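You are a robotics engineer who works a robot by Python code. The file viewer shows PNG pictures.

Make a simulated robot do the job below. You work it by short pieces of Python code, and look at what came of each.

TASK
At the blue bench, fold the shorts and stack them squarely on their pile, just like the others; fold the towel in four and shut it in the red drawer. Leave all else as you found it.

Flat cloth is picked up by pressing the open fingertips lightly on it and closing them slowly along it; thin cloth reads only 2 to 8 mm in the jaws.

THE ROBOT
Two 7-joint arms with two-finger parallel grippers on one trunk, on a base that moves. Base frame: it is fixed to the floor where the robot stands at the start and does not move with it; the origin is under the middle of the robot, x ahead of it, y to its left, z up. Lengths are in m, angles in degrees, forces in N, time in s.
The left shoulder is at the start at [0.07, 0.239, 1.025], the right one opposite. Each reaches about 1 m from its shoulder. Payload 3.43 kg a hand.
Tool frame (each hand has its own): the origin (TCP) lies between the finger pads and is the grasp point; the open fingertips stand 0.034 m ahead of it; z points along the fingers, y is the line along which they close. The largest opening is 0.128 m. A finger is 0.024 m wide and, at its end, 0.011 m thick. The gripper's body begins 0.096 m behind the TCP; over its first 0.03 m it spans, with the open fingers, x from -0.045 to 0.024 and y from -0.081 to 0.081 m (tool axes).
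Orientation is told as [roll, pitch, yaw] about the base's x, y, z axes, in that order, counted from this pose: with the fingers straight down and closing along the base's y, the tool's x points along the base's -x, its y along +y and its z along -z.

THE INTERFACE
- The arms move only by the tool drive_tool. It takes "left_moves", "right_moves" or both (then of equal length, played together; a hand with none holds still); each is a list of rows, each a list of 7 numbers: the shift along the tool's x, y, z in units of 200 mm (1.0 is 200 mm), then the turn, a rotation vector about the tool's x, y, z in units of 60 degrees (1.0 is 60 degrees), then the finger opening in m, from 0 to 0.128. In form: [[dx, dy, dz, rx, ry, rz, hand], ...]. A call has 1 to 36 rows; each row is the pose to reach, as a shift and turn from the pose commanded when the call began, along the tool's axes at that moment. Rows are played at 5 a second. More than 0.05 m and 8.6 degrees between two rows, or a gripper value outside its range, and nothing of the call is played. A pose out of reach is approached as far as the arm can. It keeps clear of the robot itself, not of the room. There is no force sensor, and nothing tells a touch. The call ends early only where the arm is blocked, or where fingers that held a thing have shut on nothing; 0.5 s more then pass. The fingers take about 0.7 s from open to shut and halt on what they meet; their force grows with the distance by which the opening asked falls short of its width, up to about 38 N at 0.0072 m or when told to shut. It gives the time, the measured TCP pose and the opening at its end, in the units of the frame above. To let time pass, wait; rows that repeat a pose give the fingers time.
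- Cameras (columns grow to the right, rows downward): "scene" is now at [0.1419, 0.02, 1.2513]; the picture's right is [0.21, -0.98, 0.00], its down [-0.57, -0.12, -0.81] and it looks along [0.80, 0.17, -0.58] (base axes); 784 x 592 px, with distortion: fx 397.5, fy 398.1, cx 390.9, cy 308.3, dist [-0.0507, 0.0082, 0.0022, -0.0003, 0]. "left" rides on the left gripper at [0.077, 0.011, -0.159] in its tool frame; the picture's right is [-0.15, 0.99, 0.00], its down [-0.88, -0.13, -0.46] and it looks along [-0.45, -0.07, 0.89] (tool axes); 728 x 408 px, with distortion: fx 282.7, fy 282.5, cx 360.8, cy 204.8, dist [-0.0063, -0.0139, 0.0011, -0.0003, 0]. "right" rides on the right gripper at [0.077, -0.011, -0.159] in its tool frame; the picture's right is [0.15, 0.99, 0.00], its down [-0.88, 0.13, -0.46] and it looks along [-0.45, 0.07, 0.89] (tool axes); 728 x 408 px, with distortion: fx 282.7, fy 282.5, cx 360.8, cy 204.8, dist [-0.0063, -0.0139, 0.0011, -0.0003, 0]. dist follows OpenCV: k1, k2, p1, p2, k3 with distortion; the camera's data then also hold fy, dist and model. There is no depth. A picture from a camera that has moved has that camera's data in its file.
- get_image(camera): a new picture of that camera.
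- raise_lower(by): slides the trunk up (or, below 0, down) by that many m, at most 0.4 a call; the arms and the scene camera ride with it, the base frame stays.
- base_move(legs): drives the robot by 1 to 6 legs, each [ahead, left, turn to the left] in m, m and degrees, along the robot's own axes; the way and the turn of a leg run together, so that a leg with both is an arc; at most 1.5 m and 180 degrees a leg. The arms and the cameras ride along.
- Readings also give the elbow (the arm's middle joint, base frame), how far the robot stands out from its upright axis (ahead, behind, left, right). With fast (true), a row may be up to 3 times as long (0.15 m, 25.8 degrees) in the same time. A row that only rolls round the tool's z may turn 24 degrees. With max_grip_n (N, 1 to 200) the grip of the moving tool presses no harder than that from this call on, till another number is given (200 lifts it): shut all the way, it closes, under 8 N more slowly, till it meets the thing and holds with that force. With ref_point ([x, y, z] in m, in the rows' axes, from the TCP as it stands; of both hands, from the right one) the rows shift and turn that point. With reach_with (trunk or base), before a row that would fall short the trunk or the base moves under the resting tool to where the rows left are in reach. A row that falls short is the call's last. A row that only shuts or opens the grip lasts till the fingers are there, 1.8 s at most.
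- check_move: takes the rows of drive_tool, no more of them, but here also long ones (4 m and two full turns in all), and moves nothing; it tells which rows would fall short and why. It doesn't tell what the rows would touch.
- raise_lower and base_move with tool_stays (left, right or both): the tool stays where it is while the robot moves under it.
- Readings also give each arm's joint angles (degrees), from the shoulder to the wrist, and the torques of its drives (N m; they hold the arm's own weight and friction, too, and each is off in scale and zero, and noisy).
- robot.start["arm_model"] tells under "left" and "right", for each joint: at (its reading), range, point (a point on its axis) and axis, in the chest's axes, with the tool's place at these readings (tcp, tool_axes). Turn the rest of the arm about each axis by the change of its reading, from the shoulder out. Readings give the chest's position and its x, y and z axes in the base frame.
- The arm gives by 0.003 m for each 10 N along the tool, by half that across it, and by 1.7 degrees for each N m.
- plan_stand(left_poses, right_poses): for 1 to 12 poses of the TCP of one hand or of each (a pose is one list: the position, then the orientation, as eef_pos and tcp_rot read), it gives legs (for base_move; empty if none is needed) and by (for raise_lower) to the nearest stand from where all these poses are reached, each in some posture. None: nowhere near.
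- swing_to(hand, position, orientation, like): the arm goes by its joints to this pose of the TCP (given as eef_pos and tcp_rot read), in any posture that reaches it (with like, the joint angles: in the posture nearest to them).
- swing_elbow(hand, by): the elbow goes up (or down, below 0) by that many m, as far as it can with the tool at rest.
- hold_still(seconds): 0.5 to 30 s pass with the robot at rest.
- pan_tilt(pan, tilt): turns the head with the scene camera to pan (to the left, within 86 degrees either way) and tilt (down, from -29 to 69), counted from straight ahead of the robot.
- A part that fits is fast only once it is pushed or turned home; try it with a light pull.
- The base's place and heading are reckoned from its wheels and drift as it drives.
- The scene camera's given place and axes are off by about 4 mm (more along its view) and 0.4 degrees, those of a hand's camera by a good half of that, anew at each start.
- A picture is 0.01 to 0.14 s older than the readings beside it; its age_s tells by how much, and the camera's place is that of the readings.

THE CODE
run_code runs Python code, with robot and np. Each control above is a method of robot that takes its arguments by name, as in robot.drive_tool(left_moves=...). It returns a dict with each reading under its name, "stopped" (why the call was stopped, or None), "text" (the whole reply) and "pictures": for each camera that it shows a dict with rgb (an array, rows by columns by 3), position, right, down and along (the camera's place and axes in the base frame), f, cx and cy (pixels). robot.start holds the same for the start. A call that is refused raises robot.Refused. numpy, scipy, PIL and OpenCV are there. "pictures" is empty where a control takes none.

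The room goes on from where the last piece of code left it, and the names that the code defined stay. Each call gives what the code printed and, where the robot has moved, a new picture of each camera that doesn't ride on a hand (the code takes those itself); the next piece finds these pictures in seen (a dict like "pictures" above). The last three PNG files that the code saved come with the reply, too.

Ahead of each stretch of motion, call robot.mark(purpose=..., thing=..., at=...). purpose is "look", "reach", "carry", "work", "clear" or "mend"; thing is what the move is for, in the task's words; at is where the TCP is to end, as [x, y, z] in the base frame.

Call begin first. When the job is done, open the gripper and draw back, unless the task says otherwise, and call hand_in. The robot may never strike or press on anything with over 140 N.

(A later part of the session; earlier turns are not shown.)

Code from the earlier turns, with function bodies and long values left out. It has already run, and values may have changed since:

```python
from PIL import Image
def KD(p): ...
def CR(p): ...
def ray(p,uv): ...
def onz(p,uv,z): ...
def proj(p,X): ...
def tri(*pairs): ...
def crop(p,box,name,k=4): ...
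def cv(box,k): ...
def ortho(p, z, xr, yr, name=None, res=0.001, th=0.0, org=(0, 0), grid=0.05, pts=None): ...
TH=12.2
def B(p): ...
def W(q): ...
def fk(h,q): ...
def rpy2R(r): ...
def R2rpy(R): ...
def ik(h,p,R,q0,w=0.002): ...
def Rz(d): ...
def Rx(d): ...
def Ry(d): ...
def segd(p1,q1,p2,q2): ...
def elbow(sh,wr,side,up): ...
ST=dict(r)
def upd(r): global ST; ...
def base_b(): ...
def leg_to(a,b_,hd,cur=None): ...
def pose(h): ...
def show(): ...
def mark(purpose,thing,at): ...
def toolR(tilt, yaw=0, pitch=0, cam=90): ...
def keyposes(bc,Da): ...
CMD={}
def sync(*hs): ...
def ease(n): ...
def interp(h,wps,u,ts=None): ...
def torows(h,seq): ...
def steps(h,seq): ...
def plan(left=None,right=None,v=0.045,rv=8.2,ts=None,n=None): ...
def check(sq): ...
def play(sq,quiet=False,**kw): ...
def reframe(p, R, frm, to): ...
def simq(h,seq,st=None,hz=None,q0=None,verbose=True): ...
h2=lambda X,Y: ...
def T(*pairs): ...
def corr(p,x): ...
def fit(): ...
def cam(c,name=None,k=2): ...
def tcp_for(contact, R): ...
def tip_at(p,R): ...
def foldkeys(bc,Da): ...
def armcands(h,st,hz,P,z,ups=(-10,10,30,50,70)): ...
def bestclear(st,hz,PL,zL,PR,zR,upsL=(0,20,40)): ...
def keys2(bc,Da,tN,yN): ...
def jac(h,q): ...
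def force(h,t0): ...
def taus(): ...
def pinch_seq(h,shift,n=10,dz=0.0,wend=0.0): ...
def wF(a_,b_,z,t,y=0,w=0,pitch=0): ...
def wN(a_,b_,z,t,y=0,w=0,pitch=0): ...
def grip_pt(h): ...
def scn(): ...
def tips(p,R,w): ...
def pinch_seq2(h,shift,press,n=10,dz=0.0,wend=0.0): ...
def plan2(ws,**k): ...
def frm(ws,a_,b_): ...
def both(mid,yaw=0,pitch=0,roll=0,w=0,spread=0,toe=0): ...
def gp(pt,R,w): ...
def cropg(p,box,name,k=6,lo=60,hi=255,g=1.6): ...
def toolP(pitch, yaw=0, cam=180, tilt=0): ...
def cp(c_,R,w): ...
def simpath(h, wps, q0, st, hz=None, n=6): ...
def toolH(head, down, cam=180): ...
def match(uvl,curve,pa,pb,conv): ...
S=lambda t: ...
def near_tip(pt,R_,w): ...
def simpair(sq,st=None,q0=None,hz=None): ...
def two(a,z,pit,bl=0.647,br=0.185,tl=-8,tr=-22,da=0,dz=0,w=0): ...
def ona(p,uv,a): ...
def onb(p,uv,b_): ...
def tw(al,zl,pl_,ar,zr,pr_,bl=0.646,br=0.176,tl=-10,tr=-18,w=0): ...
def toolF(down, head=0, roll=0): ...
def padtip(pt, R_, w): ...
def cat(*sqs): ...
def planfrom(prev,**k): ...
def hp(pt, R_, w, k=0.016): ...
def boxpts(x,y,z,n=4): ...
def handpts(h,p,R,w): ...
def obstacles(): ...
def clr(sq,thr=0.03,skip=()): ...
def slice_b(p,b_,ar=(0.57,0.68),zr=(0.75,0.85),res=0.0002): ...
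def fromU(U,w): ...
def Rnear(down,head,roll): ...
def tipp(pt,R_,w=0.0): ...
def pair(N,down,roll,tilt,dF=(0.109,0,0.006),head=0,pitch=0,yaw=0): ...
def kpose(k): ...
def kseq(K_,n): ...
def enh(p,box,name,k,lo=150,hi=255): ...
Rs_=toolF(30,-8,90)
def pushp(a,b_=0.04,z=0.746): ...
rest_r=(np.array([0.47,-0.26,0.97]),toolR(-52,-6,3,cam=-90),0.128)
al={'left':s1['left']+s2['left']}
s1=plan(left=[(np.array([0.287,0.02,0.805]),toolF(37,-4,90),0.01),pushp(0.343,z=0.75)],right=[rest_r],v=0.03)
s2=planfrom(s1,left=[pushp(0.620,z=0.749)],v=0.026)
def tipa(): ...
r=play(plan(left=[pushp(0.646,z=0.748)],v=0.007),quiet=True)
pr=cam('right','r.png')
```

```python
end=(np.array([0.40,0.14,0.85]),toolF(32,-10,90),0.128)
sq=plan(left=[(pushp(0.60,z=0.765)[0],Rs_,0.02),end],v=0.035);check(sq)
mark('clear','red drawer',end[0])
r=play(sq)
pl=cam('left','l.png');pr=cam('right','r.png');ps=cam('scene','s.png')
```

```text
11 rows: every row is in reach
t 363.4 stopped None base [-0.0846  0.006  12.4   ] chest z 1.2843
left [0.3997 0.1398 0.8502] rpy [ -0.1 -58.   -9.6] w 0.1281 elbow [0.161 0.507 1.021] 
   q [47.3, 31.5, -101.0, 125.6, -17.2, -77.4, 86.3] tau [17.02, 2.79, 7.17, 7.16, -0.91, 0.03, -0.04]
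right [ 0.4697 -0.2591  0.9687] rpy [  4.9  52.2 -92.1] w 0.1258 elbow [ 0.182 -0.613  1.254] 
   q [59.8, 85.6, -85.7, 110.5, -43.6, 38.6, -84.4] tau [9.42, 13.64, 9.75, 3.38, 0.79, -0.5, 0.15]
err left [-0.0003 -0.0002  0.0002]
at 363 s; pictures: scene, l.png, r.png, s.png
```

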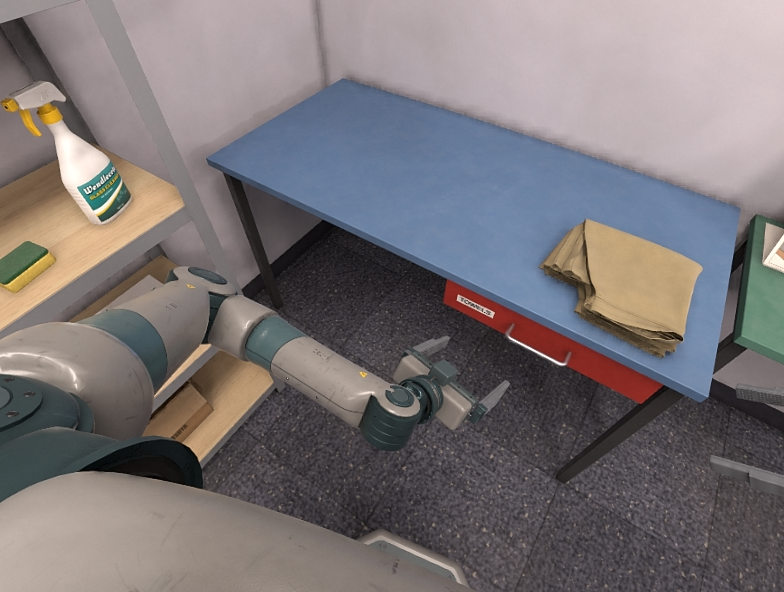

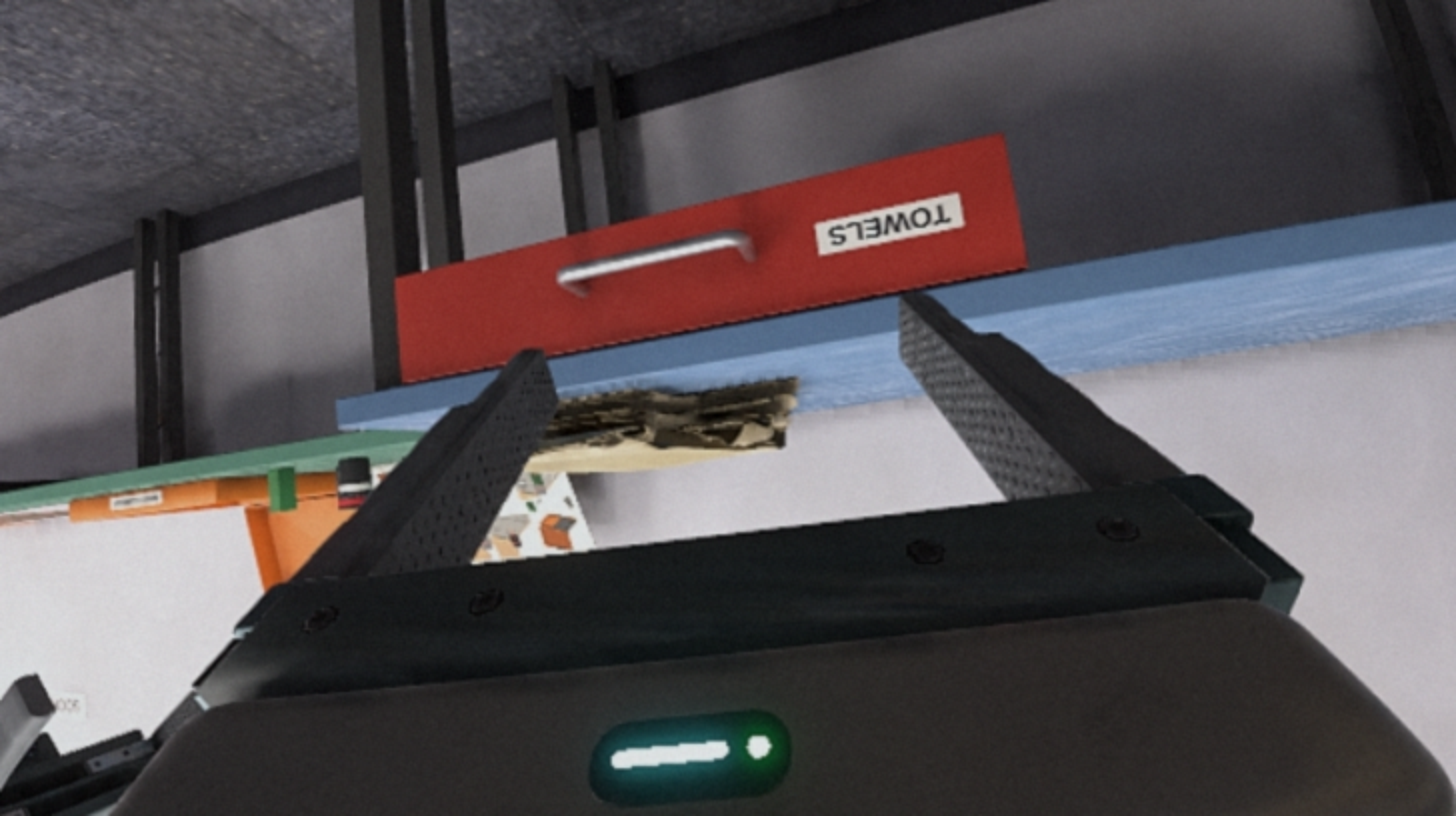

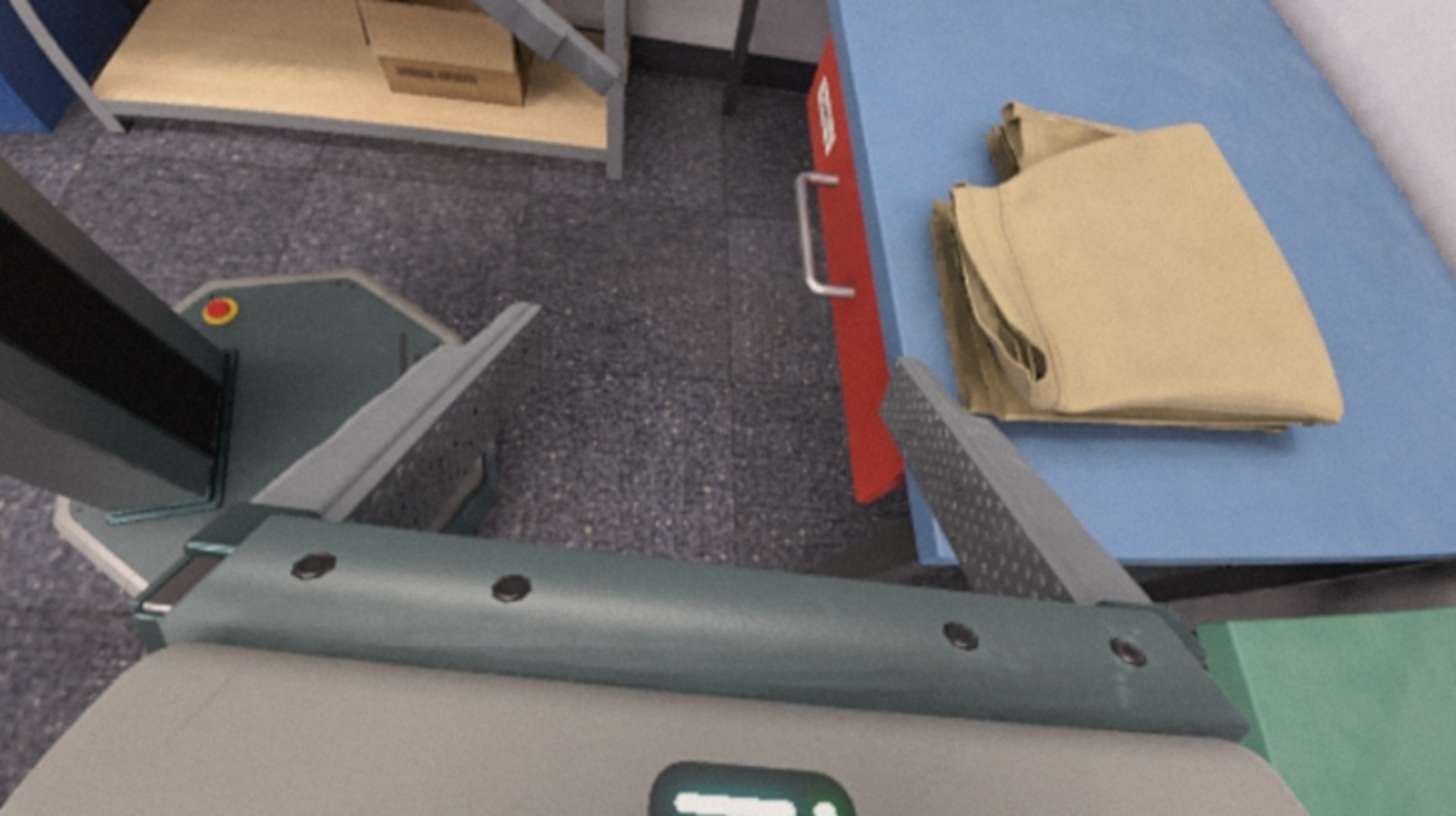

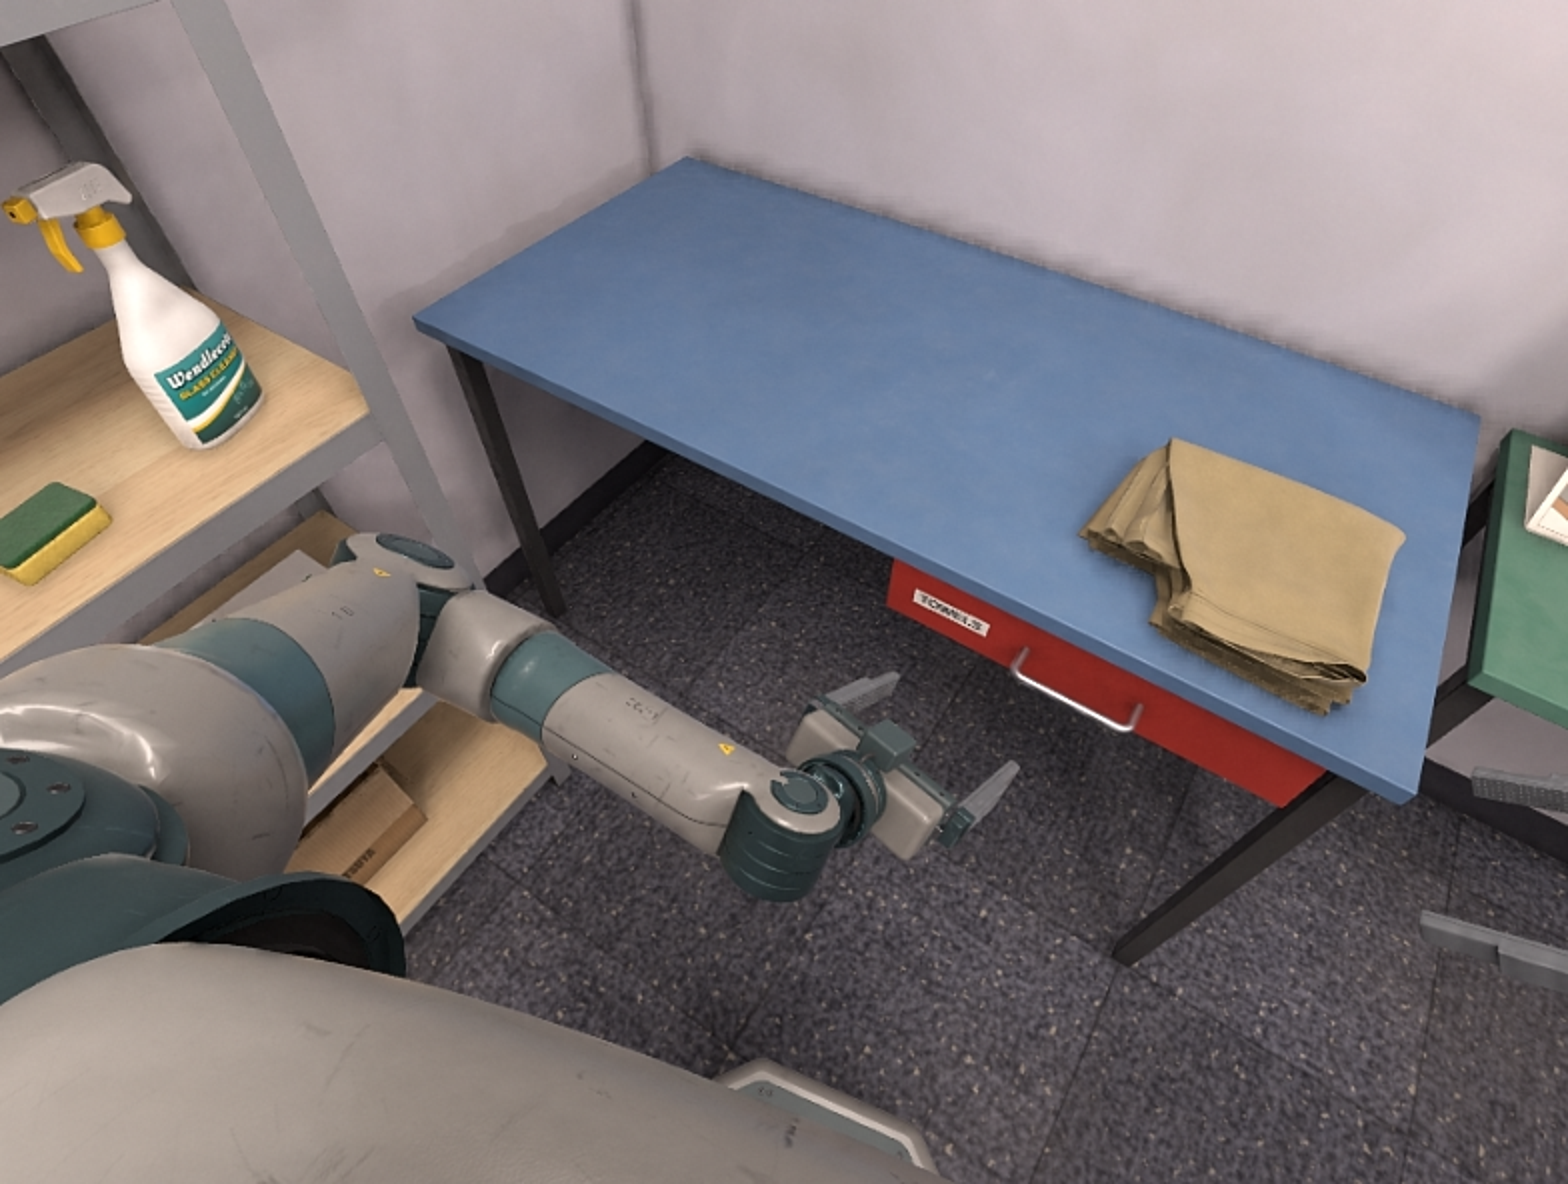

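```python
print('panel lower left',T((pl,h2(1002,135)),(ps,h2(887,606))),T((pl,h2(1002,135)),(pr,h2(808,93))))
print('panel lower right',T((pl,h2(395,279)),(pr,h2(857,503))))
p0_=robot.start['pictures']['scene']
print('start: panel?',B(p0_['position']))
Image.fromarray(p0_['rgb']).resize((1568,1184),Image.BICUBIC).save('st.png')
a_=ortho(p0_,0.83,(0.6,1.05),(-0.28,0.2),'o0.png',res=0.0007,th=TH);b_=ortho(ps,0.85,(0.6,1.05),(-0.28,0.2),'o1.png',res=0.0007,th=TH)
Image.fromarray(np.hstack([np.array(Image.open('o0.png')),np.array(Image.open('o1.png'))])).save('cmp.png')
import os;os.remove('o0.png');os.remove('o1.png')
```

```text
panel lower left (array([0.6401, 0.3029, 0.6719]), [0.0001, 0.0001]) (array([0.6338, 0.3028, 0.6787]), [0.0039, 0.0039])
panel lower right (array([ 0.6425, -0.2074,  0.6716]), [0.0002, 0.0002])
start: panel? [ 0.1429 -0.0104  1.2513]
at 363 s; pictures: st.png, cmp.png
```

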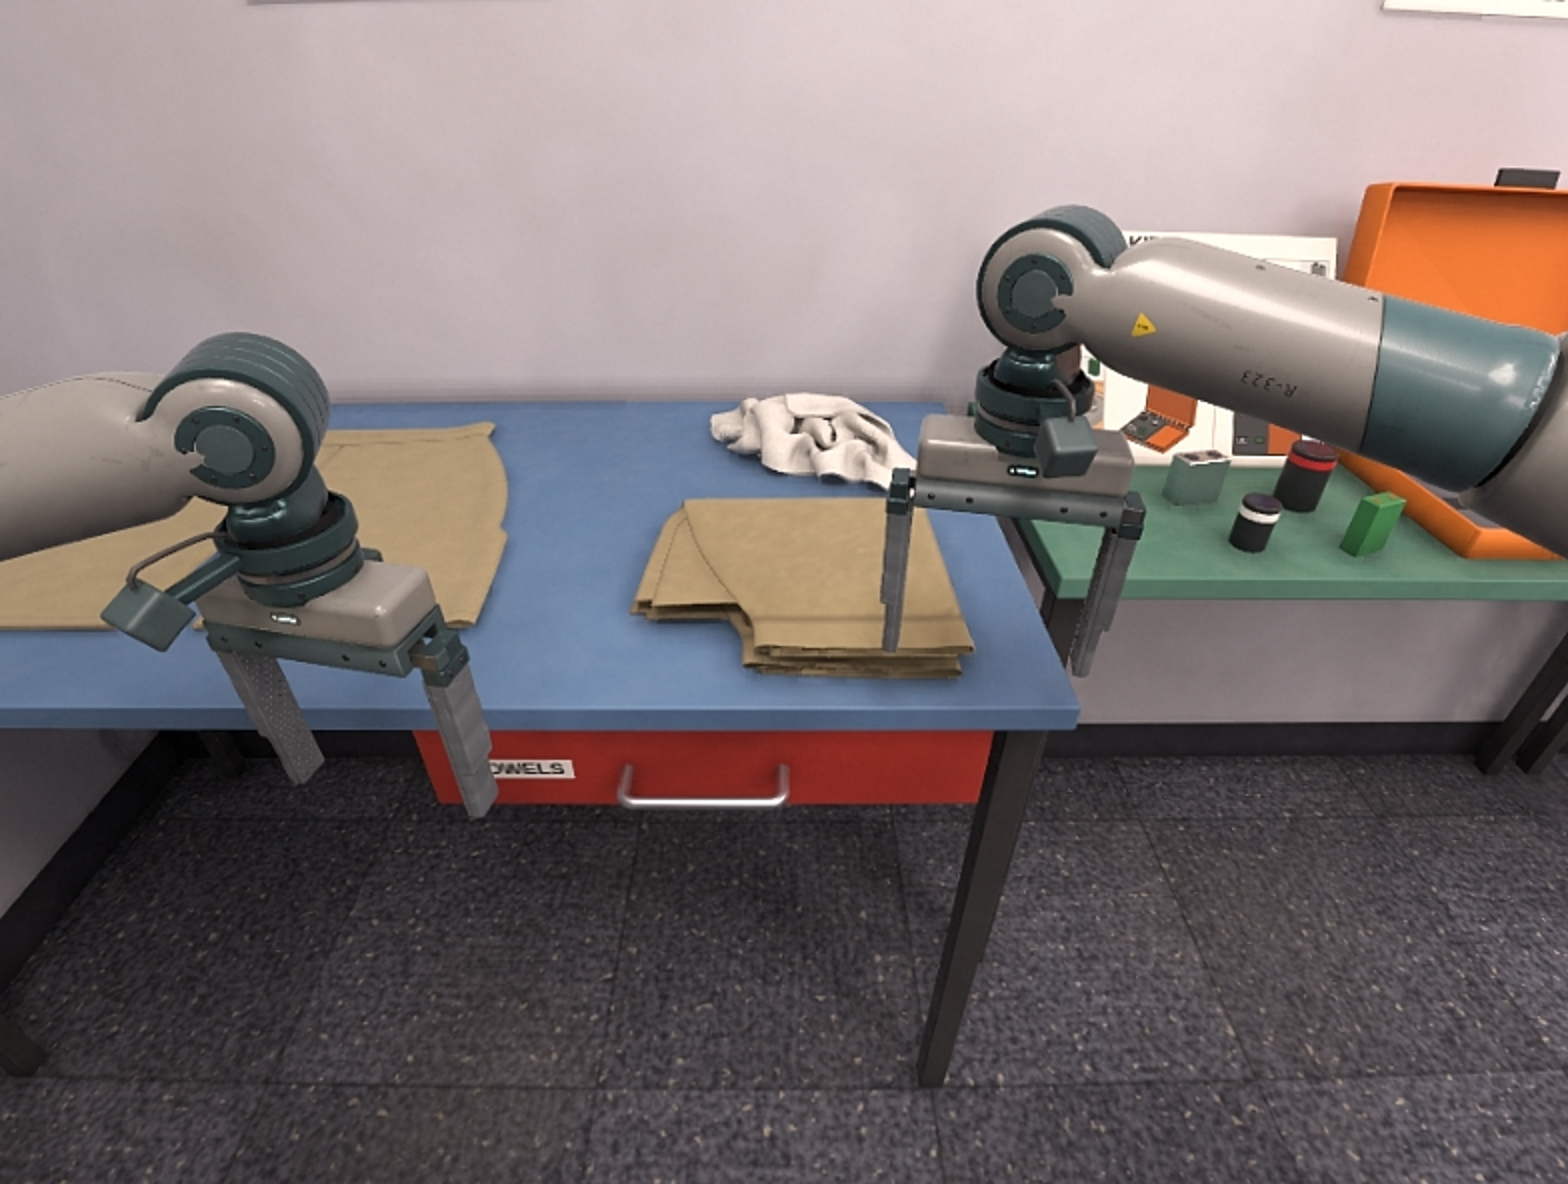

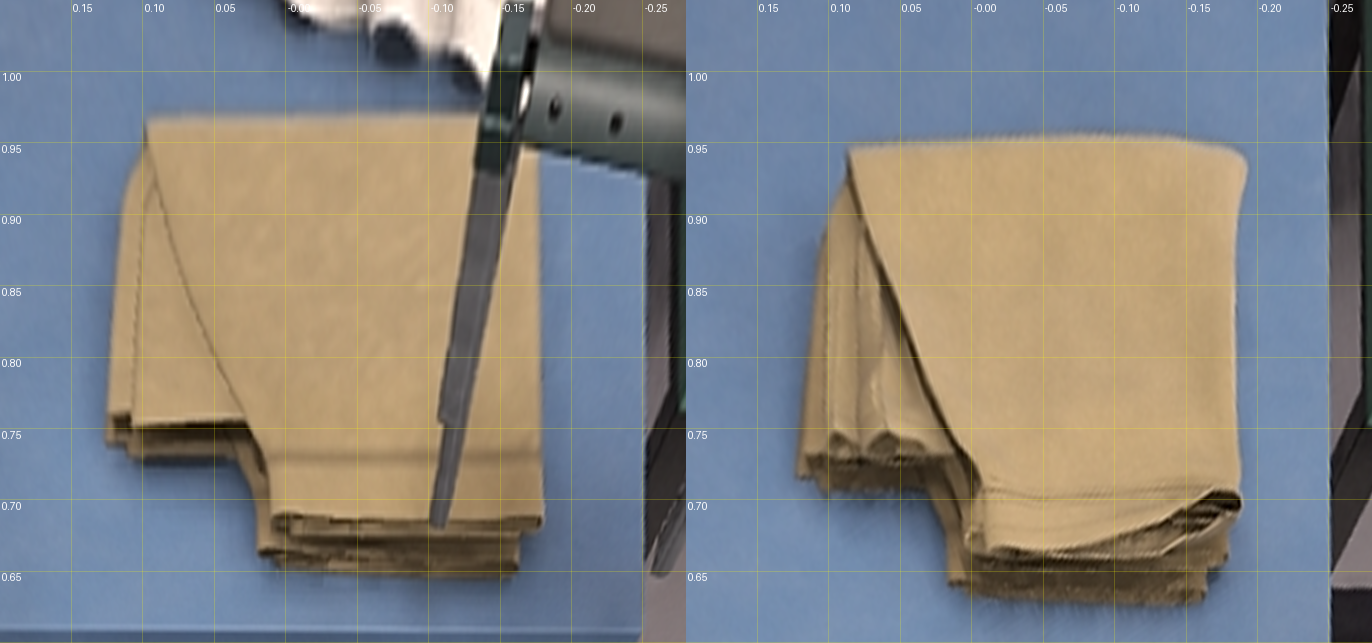

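Request:
hand_in()

```text
Handed in.
```

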